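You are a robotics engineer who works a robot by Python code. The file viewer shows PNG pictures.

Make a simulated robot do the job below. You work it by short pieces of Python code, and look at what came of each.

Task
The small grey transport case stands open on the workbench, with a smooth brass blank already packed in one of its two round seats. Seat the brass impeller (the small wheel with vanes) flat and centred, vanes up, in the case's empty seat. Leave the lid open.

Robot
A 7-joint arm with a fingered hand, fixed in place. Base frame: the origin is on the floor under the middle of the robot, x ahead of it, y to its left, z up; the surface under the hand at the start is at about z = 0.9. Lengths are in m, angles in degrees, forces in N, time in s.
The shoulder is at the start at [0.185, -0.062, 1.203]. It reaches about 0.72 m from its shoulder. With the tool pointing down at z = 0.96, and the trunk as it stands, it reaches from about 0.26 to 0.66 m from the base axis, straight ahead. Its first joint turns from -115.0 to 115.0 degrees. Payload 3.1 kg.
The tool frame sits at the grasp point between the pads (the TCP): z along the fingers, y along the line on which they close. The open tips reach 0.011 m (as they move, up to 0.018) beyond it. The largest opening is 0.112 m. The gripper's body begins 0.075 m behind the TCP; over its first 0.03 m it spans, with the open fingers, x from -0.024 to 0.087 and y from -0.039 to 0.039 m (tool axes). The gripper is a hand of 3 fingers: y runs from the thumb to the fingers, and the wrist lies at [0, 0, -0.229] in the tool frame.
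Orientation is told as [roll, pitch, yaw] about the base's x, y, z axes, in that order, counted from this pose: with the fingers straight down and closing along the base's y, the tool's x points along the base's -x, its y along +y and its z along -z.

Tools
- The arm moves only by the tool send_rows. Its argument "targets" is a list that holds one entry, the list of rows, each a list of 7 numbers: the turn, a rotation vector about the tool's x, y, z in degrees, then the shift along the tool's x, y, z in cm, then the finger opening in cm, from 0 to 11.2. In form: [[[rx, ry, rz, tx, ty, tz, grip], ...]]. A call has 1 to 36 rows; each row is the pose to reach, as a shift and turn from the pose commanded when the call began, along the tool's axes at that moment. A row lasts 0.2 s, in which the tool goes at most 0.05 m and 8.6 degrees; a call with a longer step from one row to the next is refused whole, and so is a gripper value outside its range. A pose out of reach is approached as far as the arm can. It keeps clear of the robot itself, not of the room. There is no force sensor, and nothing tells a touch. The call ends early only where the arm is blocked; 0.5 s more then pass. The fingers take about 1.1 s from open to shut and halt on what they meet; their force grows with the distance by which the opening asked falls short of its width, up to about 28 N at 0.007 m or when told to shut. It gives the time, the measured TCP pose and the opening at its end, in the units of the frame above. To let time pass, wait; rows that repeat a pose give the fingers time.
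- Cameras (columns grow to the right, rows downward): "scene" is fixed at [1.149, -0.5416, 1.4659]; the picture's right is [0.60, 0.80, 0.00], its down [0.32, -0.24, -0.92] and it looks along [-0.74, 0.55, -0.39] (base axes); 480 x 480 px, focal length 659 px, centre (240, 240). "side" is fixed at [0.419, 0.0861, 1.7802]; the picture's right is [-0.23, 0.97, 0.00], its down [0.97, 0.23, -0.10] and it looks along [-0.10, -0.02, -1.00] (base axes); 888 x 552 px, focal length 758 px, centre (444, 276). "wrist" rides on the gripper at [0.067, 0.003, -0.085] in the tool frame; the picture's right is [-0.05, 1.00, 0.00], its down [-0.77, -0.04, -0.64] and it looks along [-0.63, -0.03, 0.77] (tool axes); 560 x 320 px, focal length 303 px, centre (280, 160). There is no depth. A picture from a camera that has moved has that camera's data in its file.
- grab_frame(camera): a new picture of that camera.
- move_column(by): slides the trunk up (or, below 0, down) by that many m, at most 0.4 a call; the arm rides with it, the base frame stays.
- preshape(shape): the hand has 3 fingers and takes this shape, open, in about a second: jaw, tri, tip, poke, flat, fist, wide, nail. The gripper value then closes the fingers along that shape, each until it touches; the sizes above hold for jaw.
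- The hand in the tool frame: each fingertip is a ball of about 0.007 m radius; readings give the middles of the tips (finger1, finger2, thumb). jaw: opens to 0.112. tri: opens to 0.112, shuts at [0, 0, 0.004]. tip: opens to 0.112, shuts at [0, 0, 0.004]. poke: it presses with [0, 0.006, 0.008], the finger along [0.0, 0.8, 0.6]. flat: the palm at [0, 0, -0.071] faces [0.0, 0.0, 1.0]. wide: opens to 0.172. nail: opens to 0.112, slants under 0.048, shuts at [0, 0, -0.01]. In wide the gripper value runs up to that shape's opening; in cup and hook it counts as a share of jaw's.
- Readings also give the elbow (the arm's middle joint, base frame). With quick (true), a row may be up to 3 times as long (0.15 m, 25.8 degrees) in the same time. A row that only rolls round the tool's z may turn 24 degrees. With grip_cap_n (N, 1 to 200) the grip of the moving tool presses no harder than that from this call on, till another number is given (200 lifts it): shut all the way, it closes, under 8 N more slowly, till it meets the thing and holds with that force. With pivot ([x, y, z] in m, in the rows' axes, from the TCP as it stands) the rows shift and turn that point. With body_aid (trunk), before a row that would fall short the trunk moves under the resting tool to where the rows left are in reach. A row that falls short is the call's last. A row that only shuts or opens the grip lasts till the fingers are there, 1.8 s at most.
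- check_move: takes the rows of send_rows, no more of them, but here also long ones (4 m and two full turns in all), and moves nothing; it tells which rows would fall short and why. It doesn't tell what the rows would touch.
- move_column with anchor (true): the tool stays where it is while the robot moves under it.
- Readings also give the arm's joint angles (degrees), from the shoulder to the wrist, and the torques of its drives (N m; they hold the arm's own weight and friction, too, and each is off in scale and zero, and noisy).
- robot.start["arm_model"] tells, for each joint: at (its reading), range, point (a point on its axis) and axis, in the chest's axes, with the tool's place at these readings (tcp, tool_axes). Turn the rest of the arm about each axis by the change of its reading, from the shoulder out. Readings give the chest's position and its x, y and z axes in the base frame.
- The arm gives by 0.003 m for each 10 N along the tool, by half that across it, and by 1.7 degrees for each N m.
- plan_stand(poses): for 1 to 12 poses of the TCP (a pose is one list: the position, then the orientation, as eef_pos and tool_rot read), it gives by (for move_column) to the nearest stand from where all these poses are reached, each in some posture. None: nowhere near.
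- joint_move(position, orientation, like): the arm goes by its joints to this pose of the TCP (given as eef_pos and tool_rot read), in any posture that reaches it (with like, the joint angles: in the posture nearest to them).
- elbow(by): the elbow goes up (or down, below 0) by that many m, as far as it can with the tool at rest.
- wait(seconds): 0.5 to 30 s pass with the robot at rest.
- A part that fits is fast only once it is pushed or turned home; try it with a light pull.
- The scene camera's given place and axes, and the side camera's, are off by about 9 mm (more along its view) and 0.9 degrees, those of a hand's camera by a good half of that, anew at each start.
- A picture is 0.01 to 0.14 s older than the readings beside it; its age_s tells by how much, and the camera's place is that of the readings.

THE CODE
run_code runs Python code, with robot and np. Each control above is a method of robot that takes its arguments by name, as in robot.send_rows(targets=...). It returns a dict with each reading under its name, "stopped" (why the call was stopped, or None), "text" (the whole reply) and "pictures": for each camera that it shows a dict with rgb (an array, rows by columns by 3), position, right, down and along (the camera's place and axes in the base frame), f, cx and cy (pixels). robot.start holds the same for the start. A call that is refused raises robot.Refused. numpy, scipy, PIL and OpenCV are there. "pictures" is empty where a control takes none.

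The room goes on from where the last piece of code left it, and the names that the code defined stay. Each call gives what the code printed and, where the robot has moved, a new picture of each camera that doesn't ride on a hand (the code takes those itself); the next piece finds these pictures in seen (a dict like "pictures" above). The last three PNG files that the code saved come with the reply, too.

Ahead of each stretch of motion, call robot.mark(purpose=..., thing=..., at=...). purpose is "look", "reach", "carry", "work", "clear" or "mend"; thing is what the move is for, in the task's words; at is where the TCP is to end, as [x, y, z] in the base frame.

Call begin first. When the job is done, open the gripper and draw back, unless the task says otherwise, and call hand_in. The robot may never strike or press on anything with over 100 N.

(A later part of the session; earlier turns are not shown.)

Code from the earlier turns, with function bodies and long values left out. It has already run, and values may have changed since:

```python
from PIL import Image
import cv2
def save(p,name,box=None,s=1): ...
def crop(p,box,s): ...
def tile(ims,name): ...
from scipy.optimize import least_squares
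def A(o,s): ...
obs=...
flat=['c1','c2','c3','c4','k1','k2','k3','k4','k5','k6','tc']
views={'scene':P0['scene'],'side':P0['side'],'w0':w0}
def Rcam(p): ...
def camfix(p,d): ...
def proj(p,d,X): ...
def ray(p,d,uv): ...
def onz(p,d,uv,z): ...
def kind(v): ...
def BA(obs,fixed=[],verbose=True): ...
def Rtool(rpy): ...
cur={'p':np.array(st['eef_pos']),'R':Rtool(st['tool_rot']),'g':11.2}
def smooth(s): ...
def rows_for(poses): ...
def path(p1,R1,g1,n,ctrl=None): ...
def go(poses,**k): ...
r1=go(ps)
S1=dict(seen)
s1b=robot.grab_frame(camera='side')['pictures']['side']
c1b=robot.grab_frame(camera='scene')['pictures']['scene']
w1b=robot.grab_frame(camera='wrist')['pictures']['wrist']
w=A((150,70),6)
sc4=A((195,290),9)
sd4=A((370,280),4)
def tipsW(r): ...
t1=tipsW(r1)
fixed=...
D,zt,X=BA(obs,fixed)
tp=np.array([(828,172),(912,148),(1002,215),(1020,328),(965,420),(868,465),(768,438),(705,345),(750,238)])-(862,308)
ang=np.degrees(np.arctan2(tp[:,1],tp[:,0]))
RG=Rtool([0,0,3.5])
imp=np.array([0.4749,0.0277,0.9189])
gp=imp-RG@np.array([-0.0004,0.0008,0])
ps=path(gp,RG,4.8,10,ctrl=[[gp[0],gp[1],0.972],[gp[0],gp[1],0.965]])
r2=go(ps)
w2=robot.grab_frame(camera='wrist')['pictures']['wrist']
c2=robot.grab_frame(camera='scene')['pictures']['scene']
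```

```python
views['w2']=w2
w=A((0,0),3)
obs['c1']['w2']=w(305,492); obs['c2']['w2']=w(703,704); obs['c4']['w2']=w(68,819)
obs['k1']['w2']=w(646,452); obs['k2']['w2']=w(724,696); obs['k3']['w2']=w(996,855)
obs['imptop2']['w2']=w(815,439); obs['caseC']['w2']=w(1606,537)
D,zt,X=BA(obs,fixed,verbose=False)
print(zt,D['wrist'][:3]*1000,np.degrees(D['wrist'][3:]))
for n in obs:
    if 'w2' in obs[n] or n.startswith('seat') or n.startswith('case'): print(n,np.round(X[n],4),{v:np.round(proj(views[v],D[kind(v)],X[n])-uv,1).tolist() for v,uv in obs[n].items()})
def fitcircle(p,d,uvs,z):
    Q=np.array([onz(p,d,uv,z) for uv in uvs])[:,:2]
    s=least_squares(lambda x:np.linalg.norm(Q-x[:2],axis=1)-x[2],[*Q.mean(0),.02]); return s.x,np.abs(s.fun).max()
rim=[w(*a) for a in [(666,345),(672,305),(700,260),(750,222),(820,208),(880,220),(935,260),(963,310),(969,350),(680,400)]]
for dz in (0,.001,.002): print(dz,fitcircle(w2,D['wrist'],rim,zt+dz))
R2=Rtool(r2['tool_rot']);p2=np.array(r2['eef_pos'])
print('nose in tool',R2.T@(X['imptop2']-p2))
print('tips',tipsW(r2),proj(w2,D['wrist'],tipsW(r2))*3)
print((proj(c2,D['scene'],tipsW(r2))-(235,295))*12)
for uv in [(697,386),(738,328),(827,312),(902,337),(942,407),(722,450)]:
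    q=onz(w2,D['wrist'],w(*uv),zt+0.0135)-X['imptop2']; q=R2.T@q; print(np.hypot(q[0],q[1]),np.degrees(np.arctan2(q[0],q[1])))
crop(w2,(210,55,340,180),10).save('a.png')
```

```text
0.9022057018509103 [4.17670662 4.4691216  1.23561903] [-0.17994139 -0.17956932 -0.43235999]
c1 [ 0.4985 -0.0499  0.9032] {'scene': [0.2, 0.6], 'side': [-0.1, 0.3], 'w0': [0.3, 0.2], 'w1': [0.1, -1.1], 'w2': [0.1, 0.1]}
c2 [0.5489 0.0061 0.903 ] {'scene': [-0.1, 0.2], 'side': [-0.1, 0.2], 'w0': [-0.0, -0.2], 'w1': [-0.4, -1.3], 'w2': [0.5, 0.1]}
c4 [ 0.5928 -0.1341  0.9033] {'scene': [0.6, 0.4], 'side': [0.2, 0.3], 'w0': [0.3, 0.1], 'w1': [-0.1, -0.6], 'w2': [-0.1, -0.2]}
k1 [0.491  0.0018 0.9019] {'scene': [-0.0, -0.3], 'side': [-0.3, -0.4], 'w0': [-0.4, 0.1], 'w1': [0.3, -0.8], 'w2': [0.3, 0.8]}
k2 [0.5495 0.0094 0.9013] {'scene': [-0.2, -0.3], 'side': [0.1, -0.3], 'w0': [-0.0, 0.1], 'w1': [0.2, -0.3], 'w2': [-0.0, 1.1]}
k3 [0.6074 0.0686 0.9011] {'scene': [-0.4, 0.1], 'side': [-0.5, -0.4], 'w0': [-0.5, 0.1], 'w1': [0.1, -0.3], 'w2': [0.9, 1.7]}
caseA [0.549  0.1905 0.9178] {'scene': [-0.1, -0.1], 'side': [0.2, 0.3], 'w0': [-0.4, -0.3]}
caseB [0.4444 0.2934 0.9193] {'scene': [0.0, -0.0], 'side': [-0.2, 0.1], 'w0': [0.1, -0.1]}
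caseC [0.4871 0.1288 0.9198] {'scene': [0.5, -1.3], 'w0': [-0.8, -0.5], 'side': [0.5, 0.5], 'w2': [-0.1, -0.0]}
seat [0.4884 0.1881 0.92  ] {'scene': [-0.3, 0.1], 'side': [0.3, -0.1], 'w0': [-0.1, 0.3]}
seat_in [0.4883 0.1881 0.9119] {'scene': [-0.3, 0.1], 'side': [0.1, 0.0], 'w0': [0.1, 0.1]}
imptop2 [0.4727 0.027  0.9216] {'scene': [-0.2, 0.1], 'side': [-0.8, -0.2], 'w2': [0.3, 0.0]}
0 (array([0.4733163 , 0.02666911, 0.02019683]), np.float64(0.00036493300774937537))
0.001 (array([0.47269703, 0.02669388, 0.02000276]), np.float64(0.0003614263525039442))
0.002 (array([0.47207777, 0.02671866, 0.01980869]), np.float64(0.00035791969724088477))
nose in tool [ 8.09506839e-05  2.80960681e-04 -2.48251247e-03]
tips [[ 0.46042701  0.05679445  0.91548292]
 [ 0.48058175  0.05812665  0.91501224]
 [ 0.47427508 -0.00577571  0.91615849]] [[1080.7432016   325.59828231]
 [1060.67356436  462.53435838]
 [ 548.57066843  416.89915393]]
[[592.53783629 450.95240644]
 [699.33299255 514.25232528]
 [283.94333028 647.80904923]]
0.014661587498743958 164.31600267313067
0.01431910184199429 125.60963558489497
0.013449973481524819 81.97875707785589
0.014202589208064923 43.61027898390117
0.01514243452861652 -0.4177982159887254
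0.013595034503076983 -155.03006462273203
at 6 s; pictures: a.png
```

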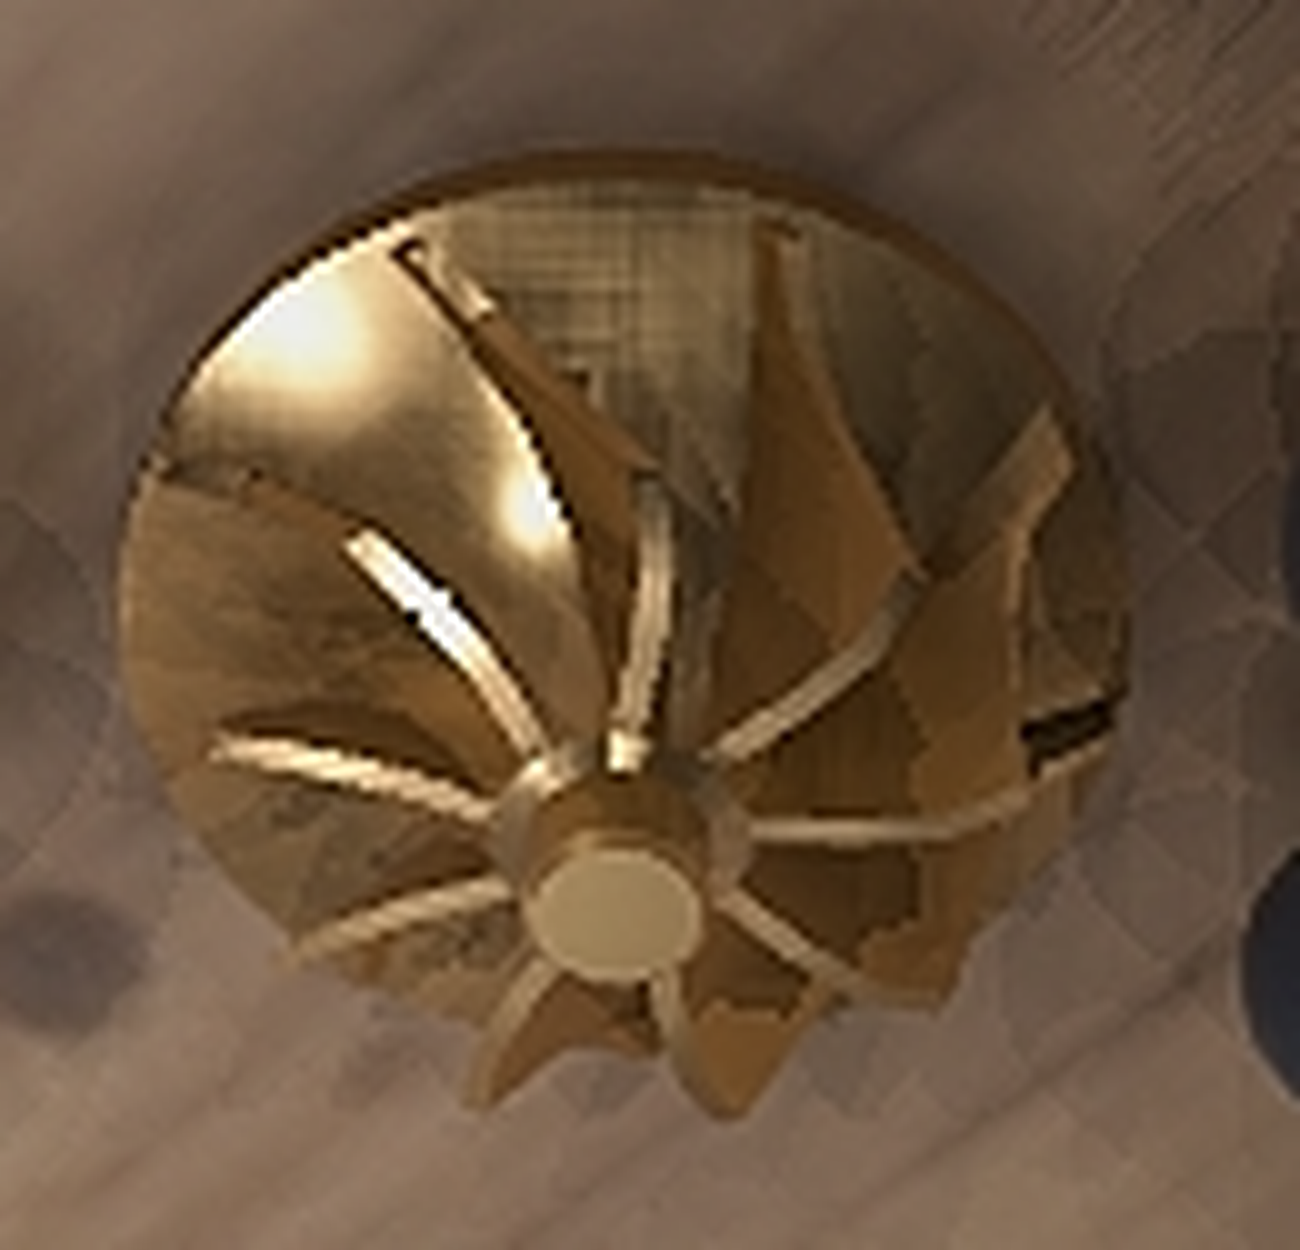

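```python
g2=cur['p']+np.array([0,0,-0.0015])
robot.mark(purpose='reach',thing='brass impeller',at=[float(a) for a in g2])
r3=go([(g2,RG,4.0),(g2,RG,0.0)],grip_cap_n=10)
w3=robot.grab_frame(camera='wrist')['pictures']['wrist']
save(w3,'w.png',s=3)
c3=robot.grab_frame(camera='scene')['pictures']['scene']
crop(c3,(235,295,315,370),12).save('a.png')
```

```text
time: 7.9
eef_pos: [0.4726, 0.0263, 0.9184]
tool_rot: [0.0, 0.2, 3.6]
opening: 0.0242
shape: jaw
fingertips: [[0.0105, 0.0174, 0.004], [-0.0101, 0.019, 0.004], [-0.0003, -0.0178, 0.0029]]
joint angles: [37.1, -57.3, 51.4, 107.0, 0.0, 21.6, -73.4]
joint torques: [0.19, -0.26, -7.96, -1.55, 0.07, 0.03, 0.04]
elbow: [0.3641, -0.0133, 1.3467]
joints allow a turn about the tool's z of: [260.0, -100.0]
trunk travel left (down, up): [-0.8, 0.19]
chest position: [0.0015, 0.0007, 1.2264]
chest axes: [[1.0, 0.0, -0.0017], [0.0, 1.0, -0.0007], [0.0017, 0.0007, 1.0]]
at 8 s; pictures: scene, side, w.png, a.png
```

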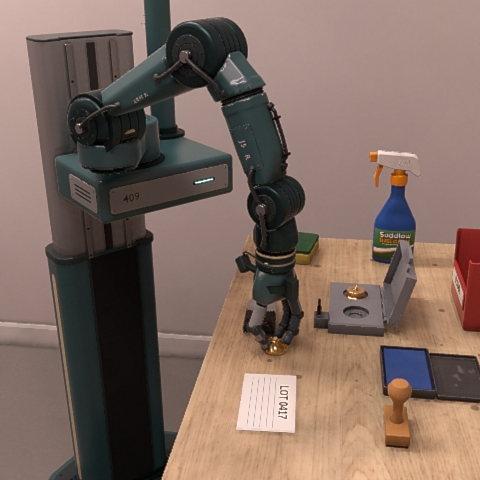

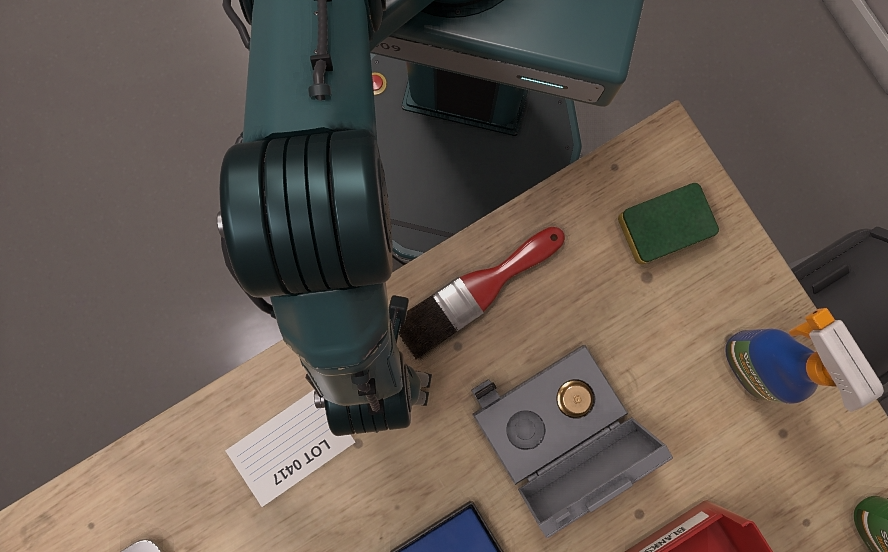

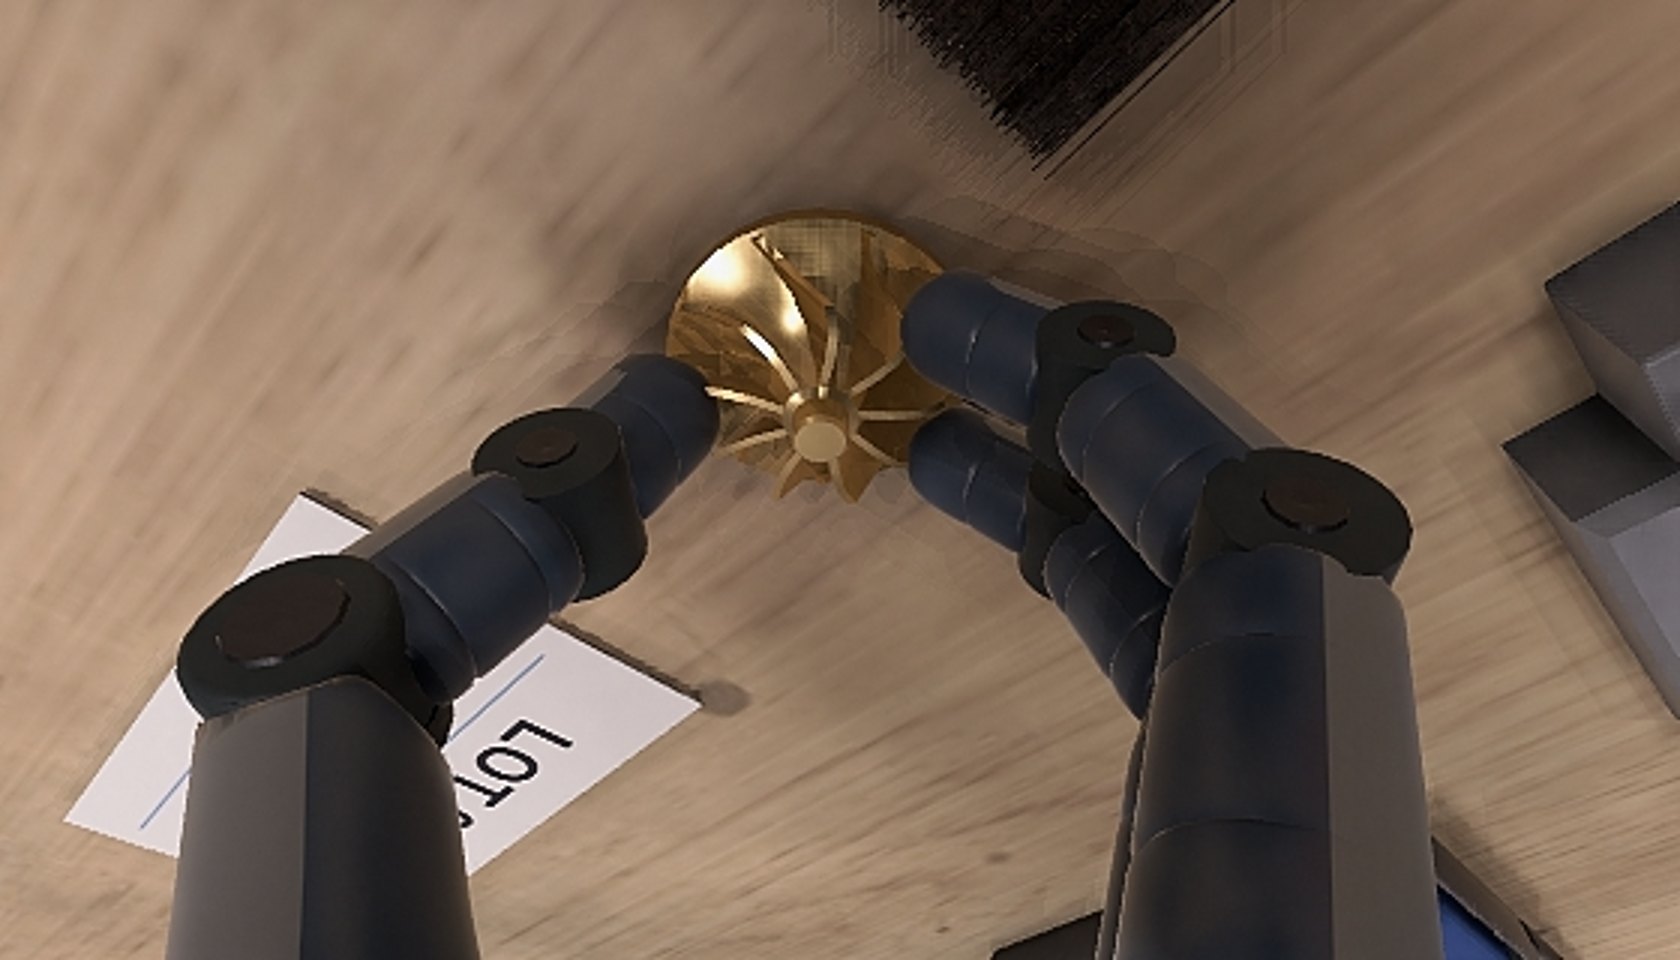

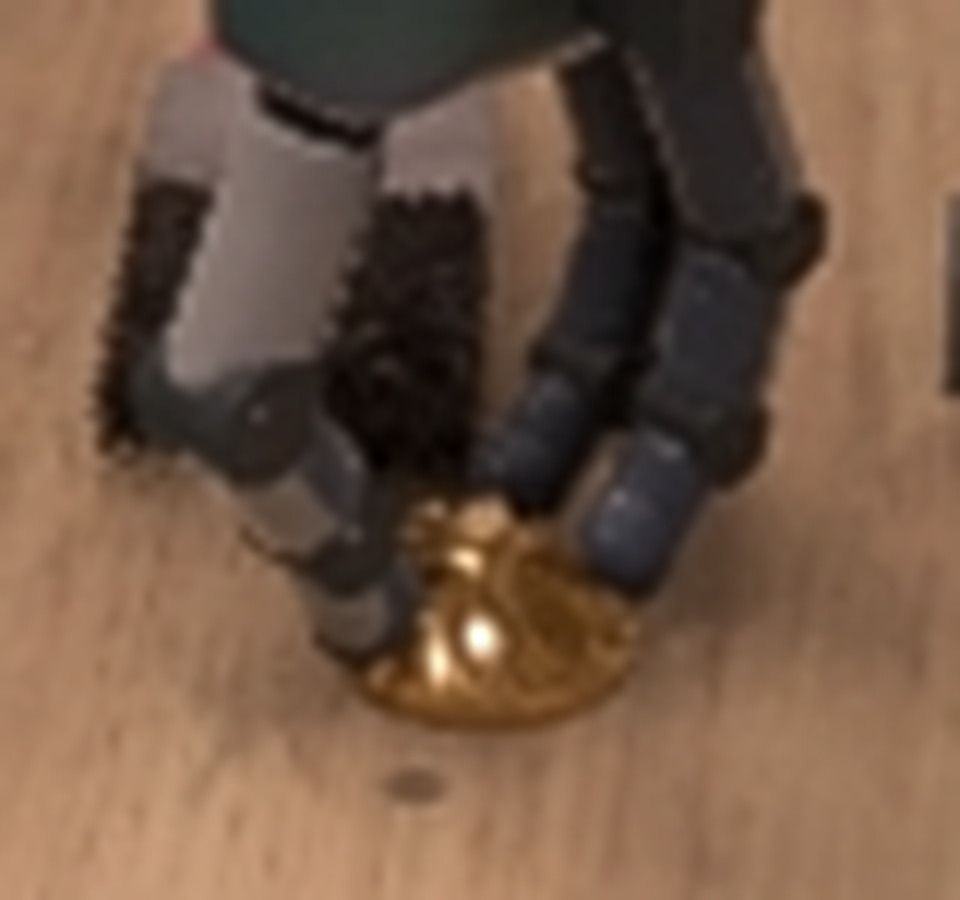

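```python
up=cur['p']+np.array([0,0,0.025])
robot.mark(purpose='carry',thing='brass impeller',at=[float(a) for a in up])
r4=go(path(up,RG,0.0,4))
w4=robot.grab_frame(camera='wrist')['pictures']['wrist']
save(w4,'w.png',s=3)
c4=robot.grab_frame(camera='scene')['pictures']['scene']
crop(c4,(235,285,315,360),12).save('a.png')
```

```text
time: 9.1
eef_pos: [0.473, 0.0276, 0.9441]
tool_rot: [0.0, 0.2, 3.6]
opening: 0.0238
shape: jaw
fingertips: [[0.0105, 0.0174, 0.004], [-0.0101, 0.019, 0.004], [-0.0003, -0.0178, 0.0029]]
joint angles: [37.2, -57.5, 46.2, 108.6, 0.0, 25.2, -73.3]
joint torques: [-0.29, -0.05, -7.8, -1.96, 0.05, 0.06, 0.12]
elbow: [0.352, -0.0157, 1.3647]
joints allow a turn about the tool's z of: [260.0, -100.0]
trunk travel left (down, up): [-0.8, 0.19]
chest position: [0.0015, 0.0007, 1.2264]
chest axes: [[1.0, 0.0, -0.0017], [0.0, 1.0, -0.0007], [0.0017, 0.0007, 1.0]]
at 9 s; pictures: scene, side, w.png, a.png
```

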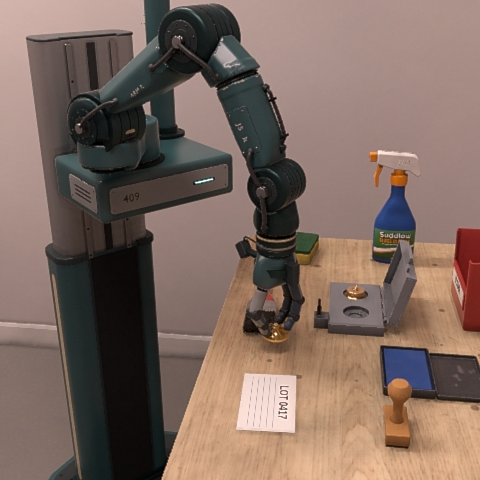

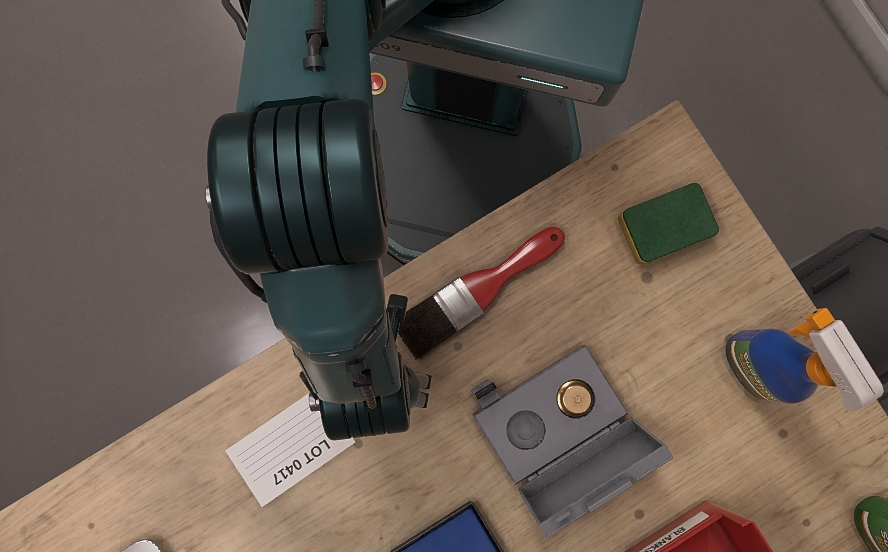

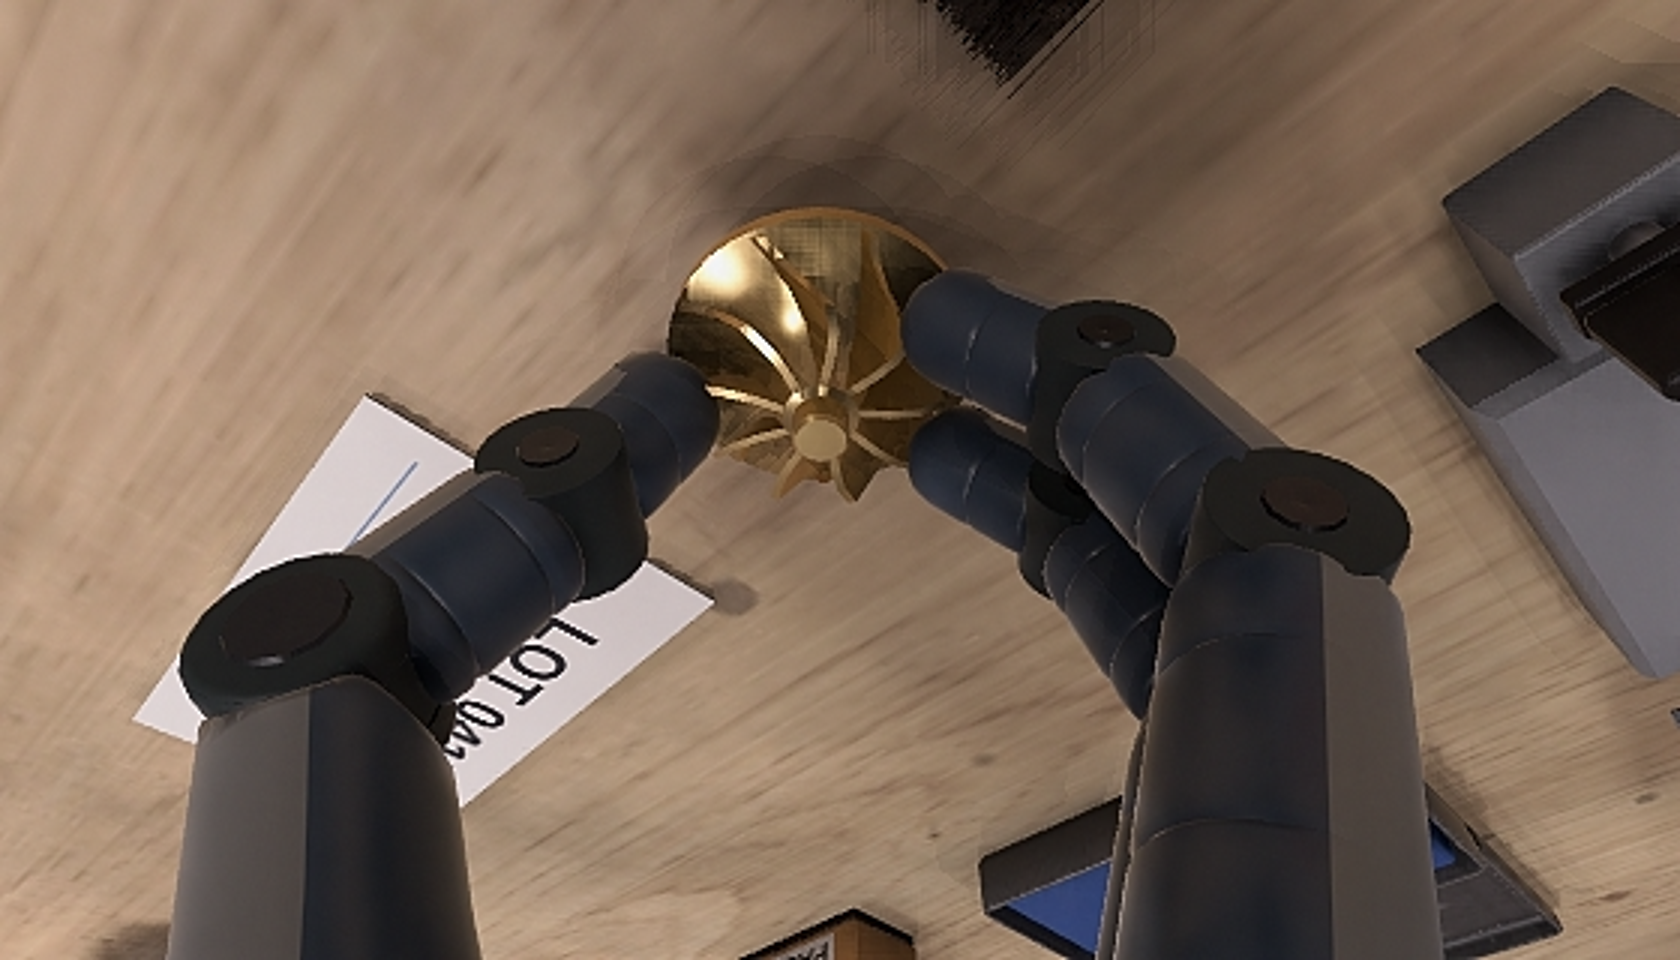

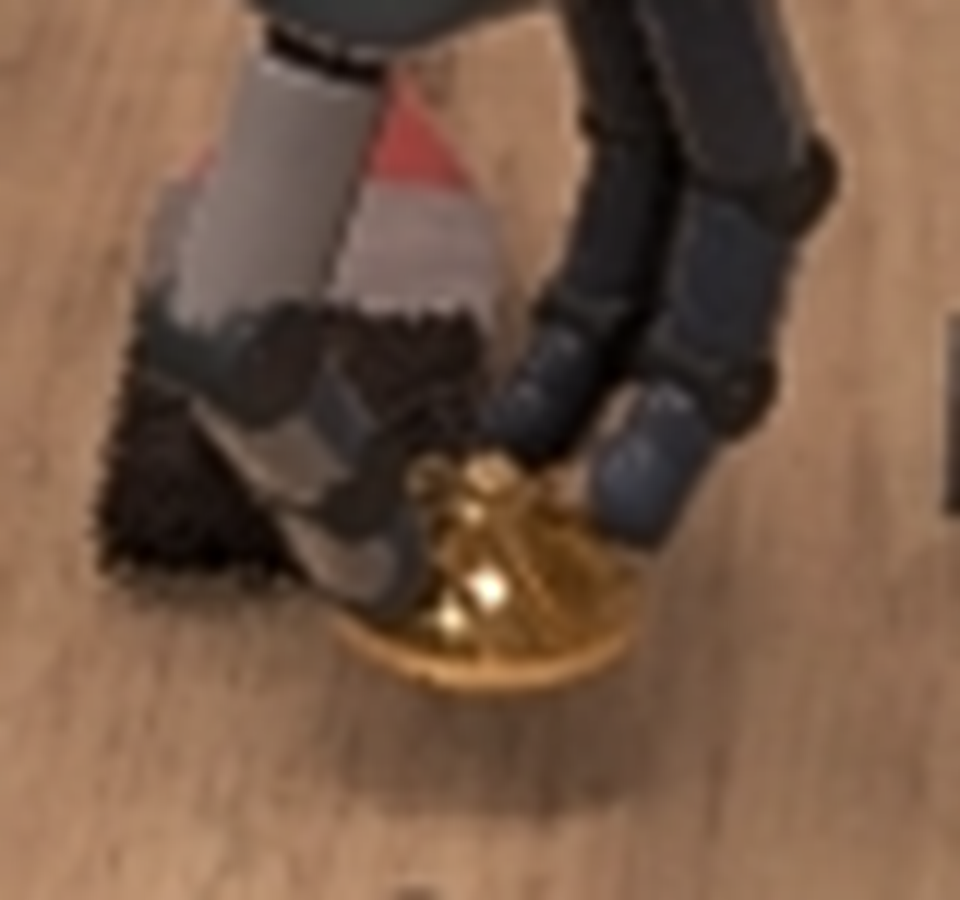

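```python
cur['p']=np.array([0.4729,0.0271,0.9439])
RP=Rtool([0,0,38])
tgt=np.array([0.4886,0.1877,0.953])
ps=path(tgt,RP,0.0,13,ctrl=[[0.476,0.045,1.005],[0.490,0.185,1.03]])
for p,_,_ in ps: print(np.round(p,3), round(np.linalg.norm(p[:2]-[0.465,0.126]),3))
print(robot.check_move(targets=rows_for(ps))['text'])
robot.mark(purpose='carry',thing='brass impeller',at=[float(a) for a in tgt])
r5=go(ps)
w5=robot.grab_frame(camera='wrist')['pictures']['wrist']
save(w5,'w.png',s=3)
c5=robot.grab_frame(camera='scene')['pictures']['scene']
crop(c5,(310,255,410,340),11).save('a.png')
```

```text
[0.473 0.028 0.947] 0.098
[0.474 0.032 0.956] 0.094
[0.475 0.042 0.968] 0.085
[0.477 0.056 0.98 ] 0.071
[0.479 0.075 0.99 ] 0.052
[0.481 0.098 0.998] 0.033
[0.483 0.121 1.001] 0.019
[0.485 0.145 0.999] 0.028
[0.487 0.165 0.992] 0.045
[0.488 0.179 0.98 ] 0.058
[0.489 0.186 0.966] 0.064
[0.489 0.187 0.957] 0.066
[0.489 0.188 0.953] 0.066
every row is in reach
fingertips at the last pose, as now bent (base frame): [[0.469, 0.195, 0.949], [0.485, 0.208, 0.949], [0.5, 0.173, 0.95]]
time: 12.7
eef_pos: [0.4886, 0.1881, 0.9533]
tool_rot: [0.1, 0.1, 38.2]
opening: 0.0238
shape: jaw
fingertips: [[0.0105, 0.0174, 0.004], [-0.0101, 0.019, 0.004], [-0.0003, -0.0178, 0.0029]]
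joint angles: [17.8, -55.6, 52.5, 90.2, 0.1, 37.3, -90.4]
joint torques: [0.34, -0.48, -9.17, -2.01, 0.06, -0.06, 0.04]
elbow: [0.3569, 0.0836, 1.3409]
joints allow a turn about the tool's z of: [270.0, -80.0]
trunk travel left (down, up): [-0.8, 0.19]
chest position: [0.0018, 0.0015, 1.2256]
chest axes: [[1.0, 0.0, -0.0019], [0.0, 1.0, -0.0016], [0.0019, 0.0016, 1.0]]
at 13 s; pictures: scene, side, w.png, a.png
```

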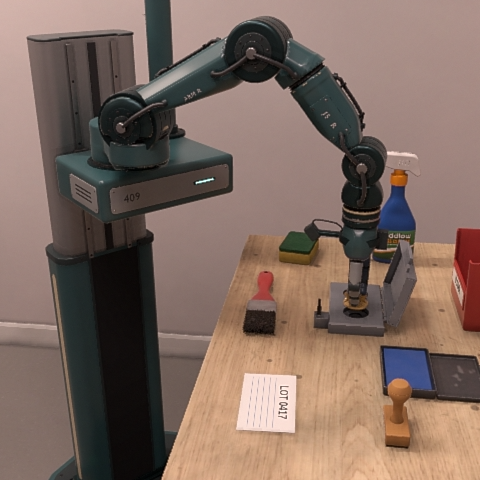

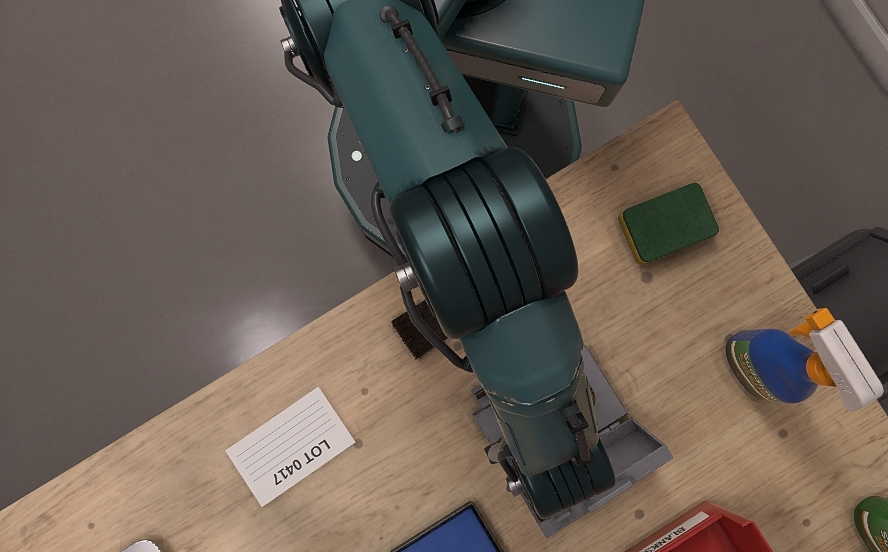

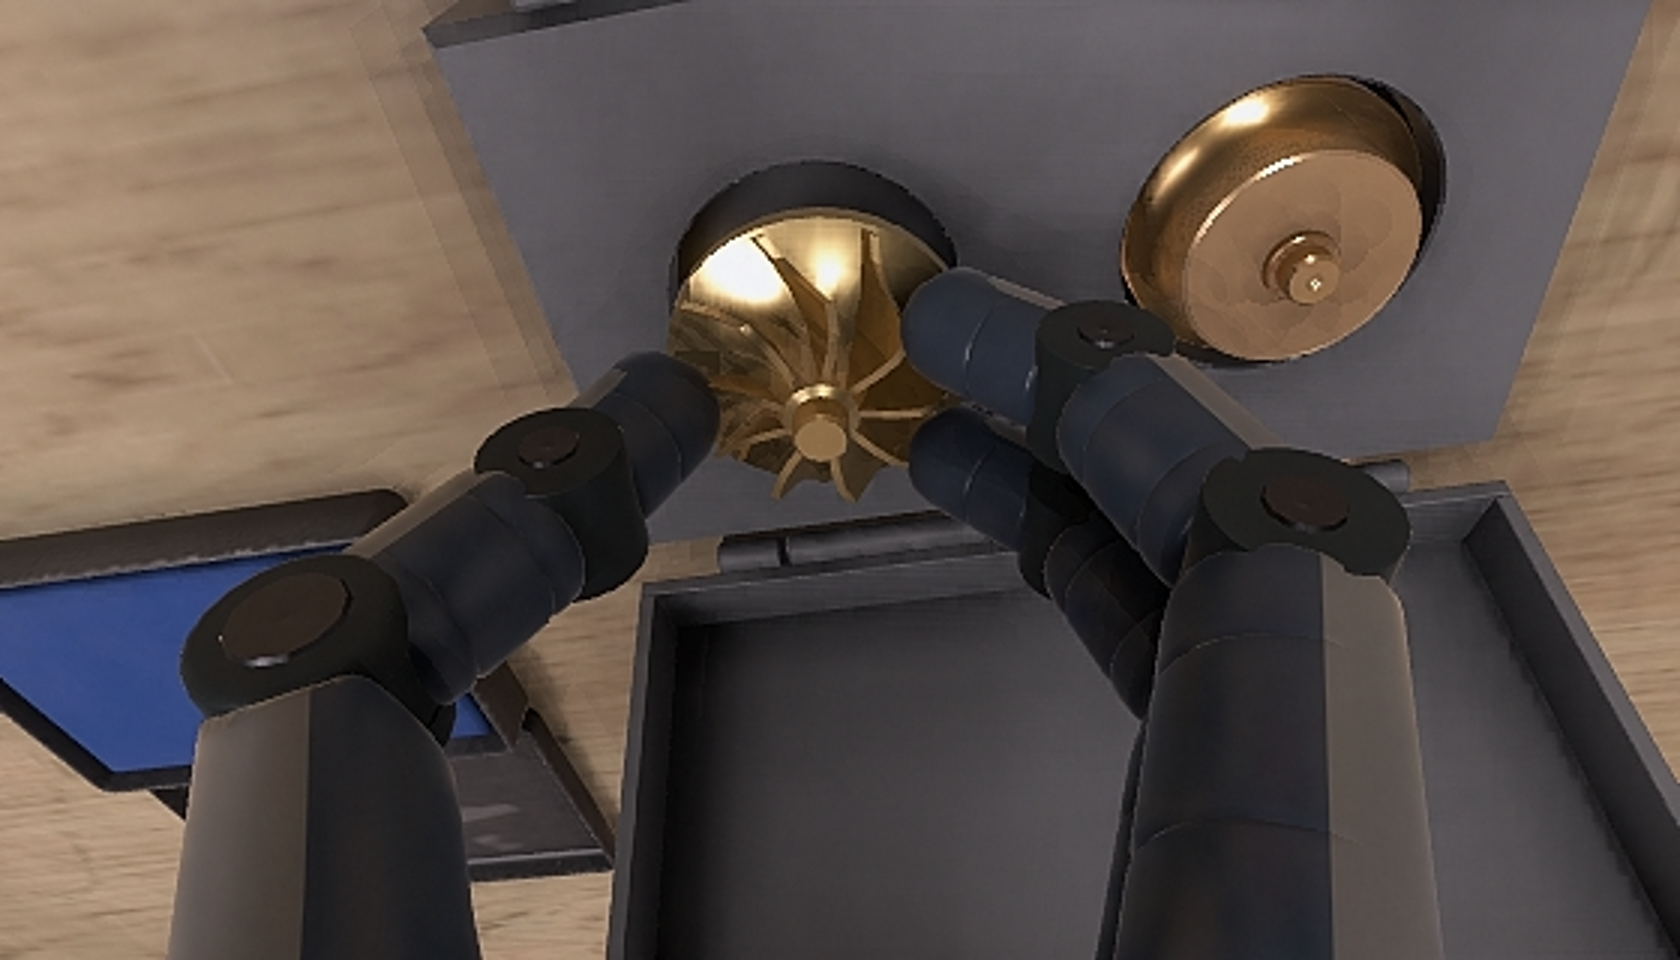

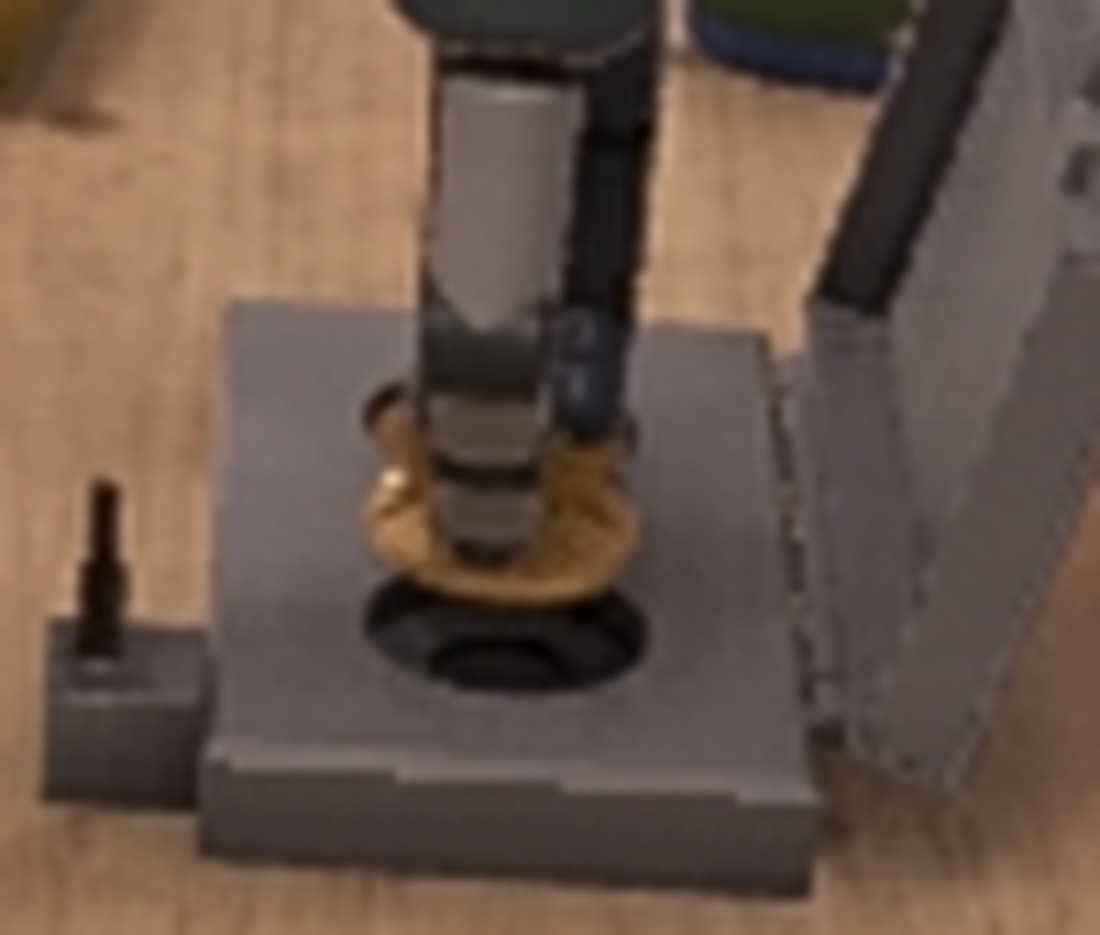

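```python
views['w5']=w5
obs['caseC']['w5']=w(437,50); obs['caseB']['w5']=w(1491,441); obs['blanktop']['w5']=w(1303,262)
D,zt,X=BA(obs,fixed,verbose=False)
for n in ['caseA','caseB','caseC','seat','blanktop']: print(n,np.round(X[n],4),{v:np.round(proj(views[v],D[kind(v)],X[n])-uv,1).tolist() for v,uv in obs[n].items()})
R5=Rtool(r5['tool_rot']);p5=np.array(r5['eef_pos'])
# sub-pixel seat rim from the picture
g=cv2.GaussianBlur(w5['rgb'].astype(np.float32).mean(2),(0,0),0.7)
from scipy.ndimage import map_coordinates
def edgepts(g,c,angs,r0,r1,sign):
    o=[]
    for a in angs:
        rr=np.arange(r0,r1,.1); u=c[0]+rr*np.cos(a); v=c[1]+rr*np.sin(a)
        pr=map_coordinates(g,[v-.5,u-.5],order=3); i=np.argmax(sign*np.gradient(pr)); o.append((u[i],v[i]))
    return o
srim=edgepts(g,(272,100),np.radians(np.linspace(-172,-22,25)),43.5,52,1)
irim=[w(*a) for a in [(669,340),(676,303),(704,259),(754,221),(823,207),(884,220),(937,258)]]
for z in (.919,.920,.921): print('seat',z,fitcircle(w5,D['wrist'],srim,z))
for dz in (.015,.016,.017): print('imp',dz,fitcircle(w5,D['wrist'],irim,p5[2]-dz))
print('nose',onz(w5,D['wrist'],w(820,438),p5[2]+0.0031))
im=np.array(crop(w5,(210,40,340,180),9))
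for u,v in srim+irim: cv2.circle(im,(int((u-210)*9),int((v-40)*9)),3,(0,255,0),-1)
Image.fromarray(im).save('a.png')
sc5=A((310,255),11)
print('scene: imp',onz(c5,D['scene'],sc5(502,530),p5[2]-0.0155),'seat',onz(c5,D['scene'],sc5(507,628),0.920))
```

```text
caseA [0.5486 0.191  0.9177] {'scene': [-0.0, -0.1], 'side': [0.2, 0.3], 'w0': [-0.4, -0.3]}
caseB [0.4438 0.2939 0.9196] {'scene': [-0.0, -0.2], 'side': [-0.2, 0.1], 'w0': [0.2, -0.1], 'w5': [-0.1, -0.0]}
caseC [0.4875 0.1301 0.919 ] {'scene': [1.3, -1.0], 'w0': [-0.0, -0.2], 'side': [1.2, 1.3], 'w2': [-0.2, -0.0], 'w5': [-0.1, -0.4]}
seat [0.488  0.1886 0.92  ] {'scene': [-0.3, 0.1], 'side': [0.3, -0.1], 'w0': [-0.1, 0.3]}
blanktop [0.4414 0.2348 0.9289] {'scene': [-0.1, -0.5], 'side': [0.5, -0.1], 'w0': [-0.1, -0.4], 'w5': [-0.3, 0.1]}
seat 0.919 (array([0.48862105, 0.18892589, 0.02140135]), np.float64(0.0005908057393718517))
seat 0.92 (array([0.48816173, 0.18863576, 0.02122556]), np.float64(0.0005859527266829298))
seat 0.921 (array([0.4877024 , 0.18834564, 0.02104976]), np.float64(0.0005810997139347289))
imp 0.015 (array([0.48550247, 0.18800486, 0.01972077]), np.float64(0.00029443492319043))
imp 0.016 (array([0.48601789, 0.18834066, 0.01991328]), np.float64(0.00029730914142496456))
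imp 0.017 (array([0.48653332, 0.18867645, 0.02010579]), np.float64(0.0003001833595793167))
nose [0.48565043 0.18832075 0.9564    ]
scene: imp [0.48853994 0.1860823  0.9378    ] seat [0.48830341 0.18876392 0.92      ]
at 13 s; pictures: a.png
```

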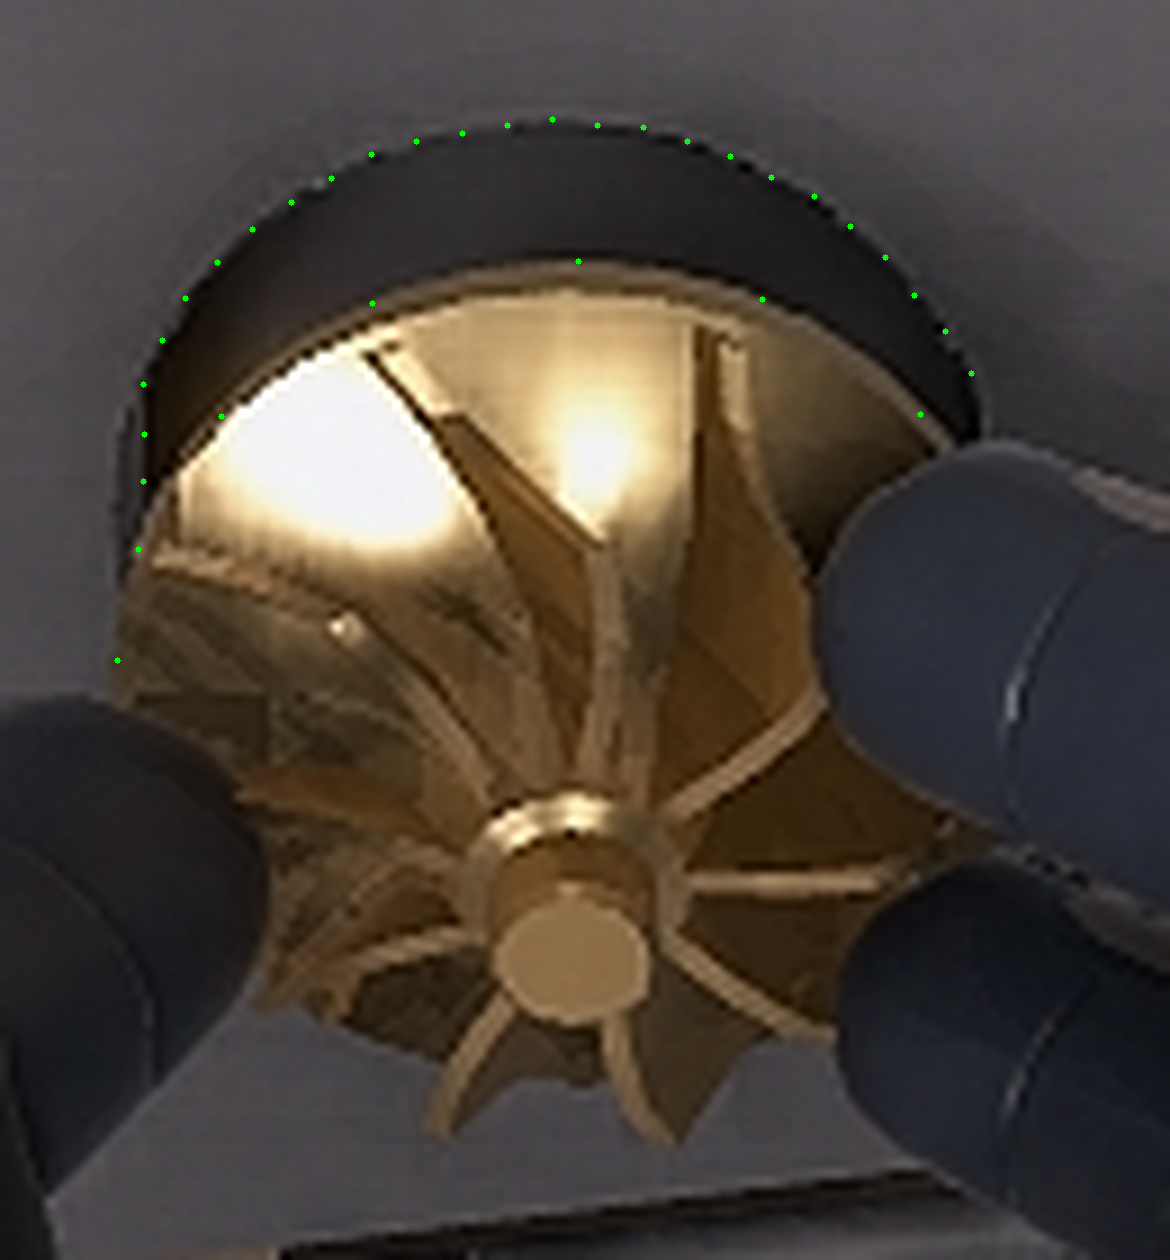

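```python
w9=A((210,40),9)
srim2=srim[4:]+[w9(112,490),w9(120,420),w9(145,355),w9(980,410)]
for z in (.919,.920,.921): print('seat',z,fitcircle(w5,D['wrist'],srim2,z))
for nm,r,ww in (('2',r2,w2),('3',r3,w3),('4',r4,w4),('5',r5,w5)):
    R=Rtool(r['tool_rot']); print(nm,R.T@(ww['position']-np.array(r['eef_pos'])))
print(D['wrist'][:3]*1000,np.degrees(D['wrist'][3:]),zt,X['imptop2'])
for dz in (0,0.001): print(fitcircle(w2,D['wrist'],rim,zt+dz))
brim=[w(*a) for a in [(1120,255),(1135,205),(1180,140),(1250,92),(1325,73),(1390,84),(1432,122),(1446,170),(1436,222),(1290,360),(1250,366),(1200,360)]]
for z in (.919,.920,.921): print('blank seat',z,fitcircle(w5,D['wrist'],brim,z))
```

```text
seat 0.919 (array([0.48954595, 0.1893052 , 0.02224817]), np.float64(0.00020609920929011774))
seat 0.92 (array([0.48907902, 0.18901196, 0.02206542]), np.float64(0.00020440626360445843))
seat 0.921 (array([0.4886121 , 0.18871872, 0.02188267]), np.float64(0.00020271331790497685))
2 [ 0.0683741   0.00231211 -0.08506601]
3 [ 0.06626447  0.00415045 -0.08436921]
4 [ 0.06799038  0.00225486 -0.08536319]
5 [ 0.06928602  0.00365446 -0.08517295]
[4.13498933 4.20634025 0.6848871 ] [-0.18880074 -0.12015327 -0.44880101] 0.9021452536066294 [0.4724216  0.0270413  0.92152018]
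(array([0.47298049, 0.02673255, 0.02025852]), np.float64(0.00036415107778714137))
(array([0.47236106, 0.02675616, 0.02006445]), np.float64(0.00036066264731389464))
blank seat 0.919 (array([0.44157246, 0.23574105, 0.02179254]), np.float64(0.0003319849765200493))
blank seat 0.92 (array([0.4414996 , 0.23506637, 0.02161353]), np.float64(0.00032925797648565916))
blank seat 0.921 (array([0.44142674, 0.2343917 , 0.02143452]), np.float64(0.0003265309764915805))
at 13 s; pictures: none, as the robot has not moved
```

```python
tgt=cur['p']+np.array([0.0026,0.0005,-0.014])
robot.mark(purpose='carry',thing='brass impeller',at=[float(a) for a in tgt])
r6=go(path(tgt,RP,0.0,4,ctrl=[[tgt[0],tgt[1],tgt[2]+0.009]]))
w6=robot.grab_frame(camera='wrist')['pictures']['wrist']
crop(w6,(200,40,350,180),9).save('w.png')
c6=robot.grab_frame(camera='scene')['pictures']['scene']
crop(c6,(325,280,390,335),16).save('a.png')
```

```text
time: 13.8
eef_pos: [0.4917, 0.1868, 0.9389]
tool_rot: [0.1, 0.1, 38.2]
opening: 0.0236
shape: jaw
fingertips: [[0.0105, 0.0174, 0.004], [-0.0096, 0.0183, 0.0048], [-0.0003, -0.0178, 0.0029]]
joint angles: [17.3, -54.8, 55.2, 89.0, 0.1, 35.7, -90.7]
joint torques: [0.06, -0.19, -9.17, -2.23, 0.03, -0.04, 0.08]
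elbow: [0.3633, 0.087, 1.3332]
joints allow a turn about the tool's z of: [270.0, -80.0]
trunk travel left (down, up): [-0.8, 0.19]
chest position: [0.0018, 0.0015, 1.2256]
chest axes: [[1.0, 0.0, -0.0019], [0.0, 1.0, -0.0016], [0.0019, 0.0016, 1.0]]
at 14 s; pictures: scene, side, w.png, a.png
```

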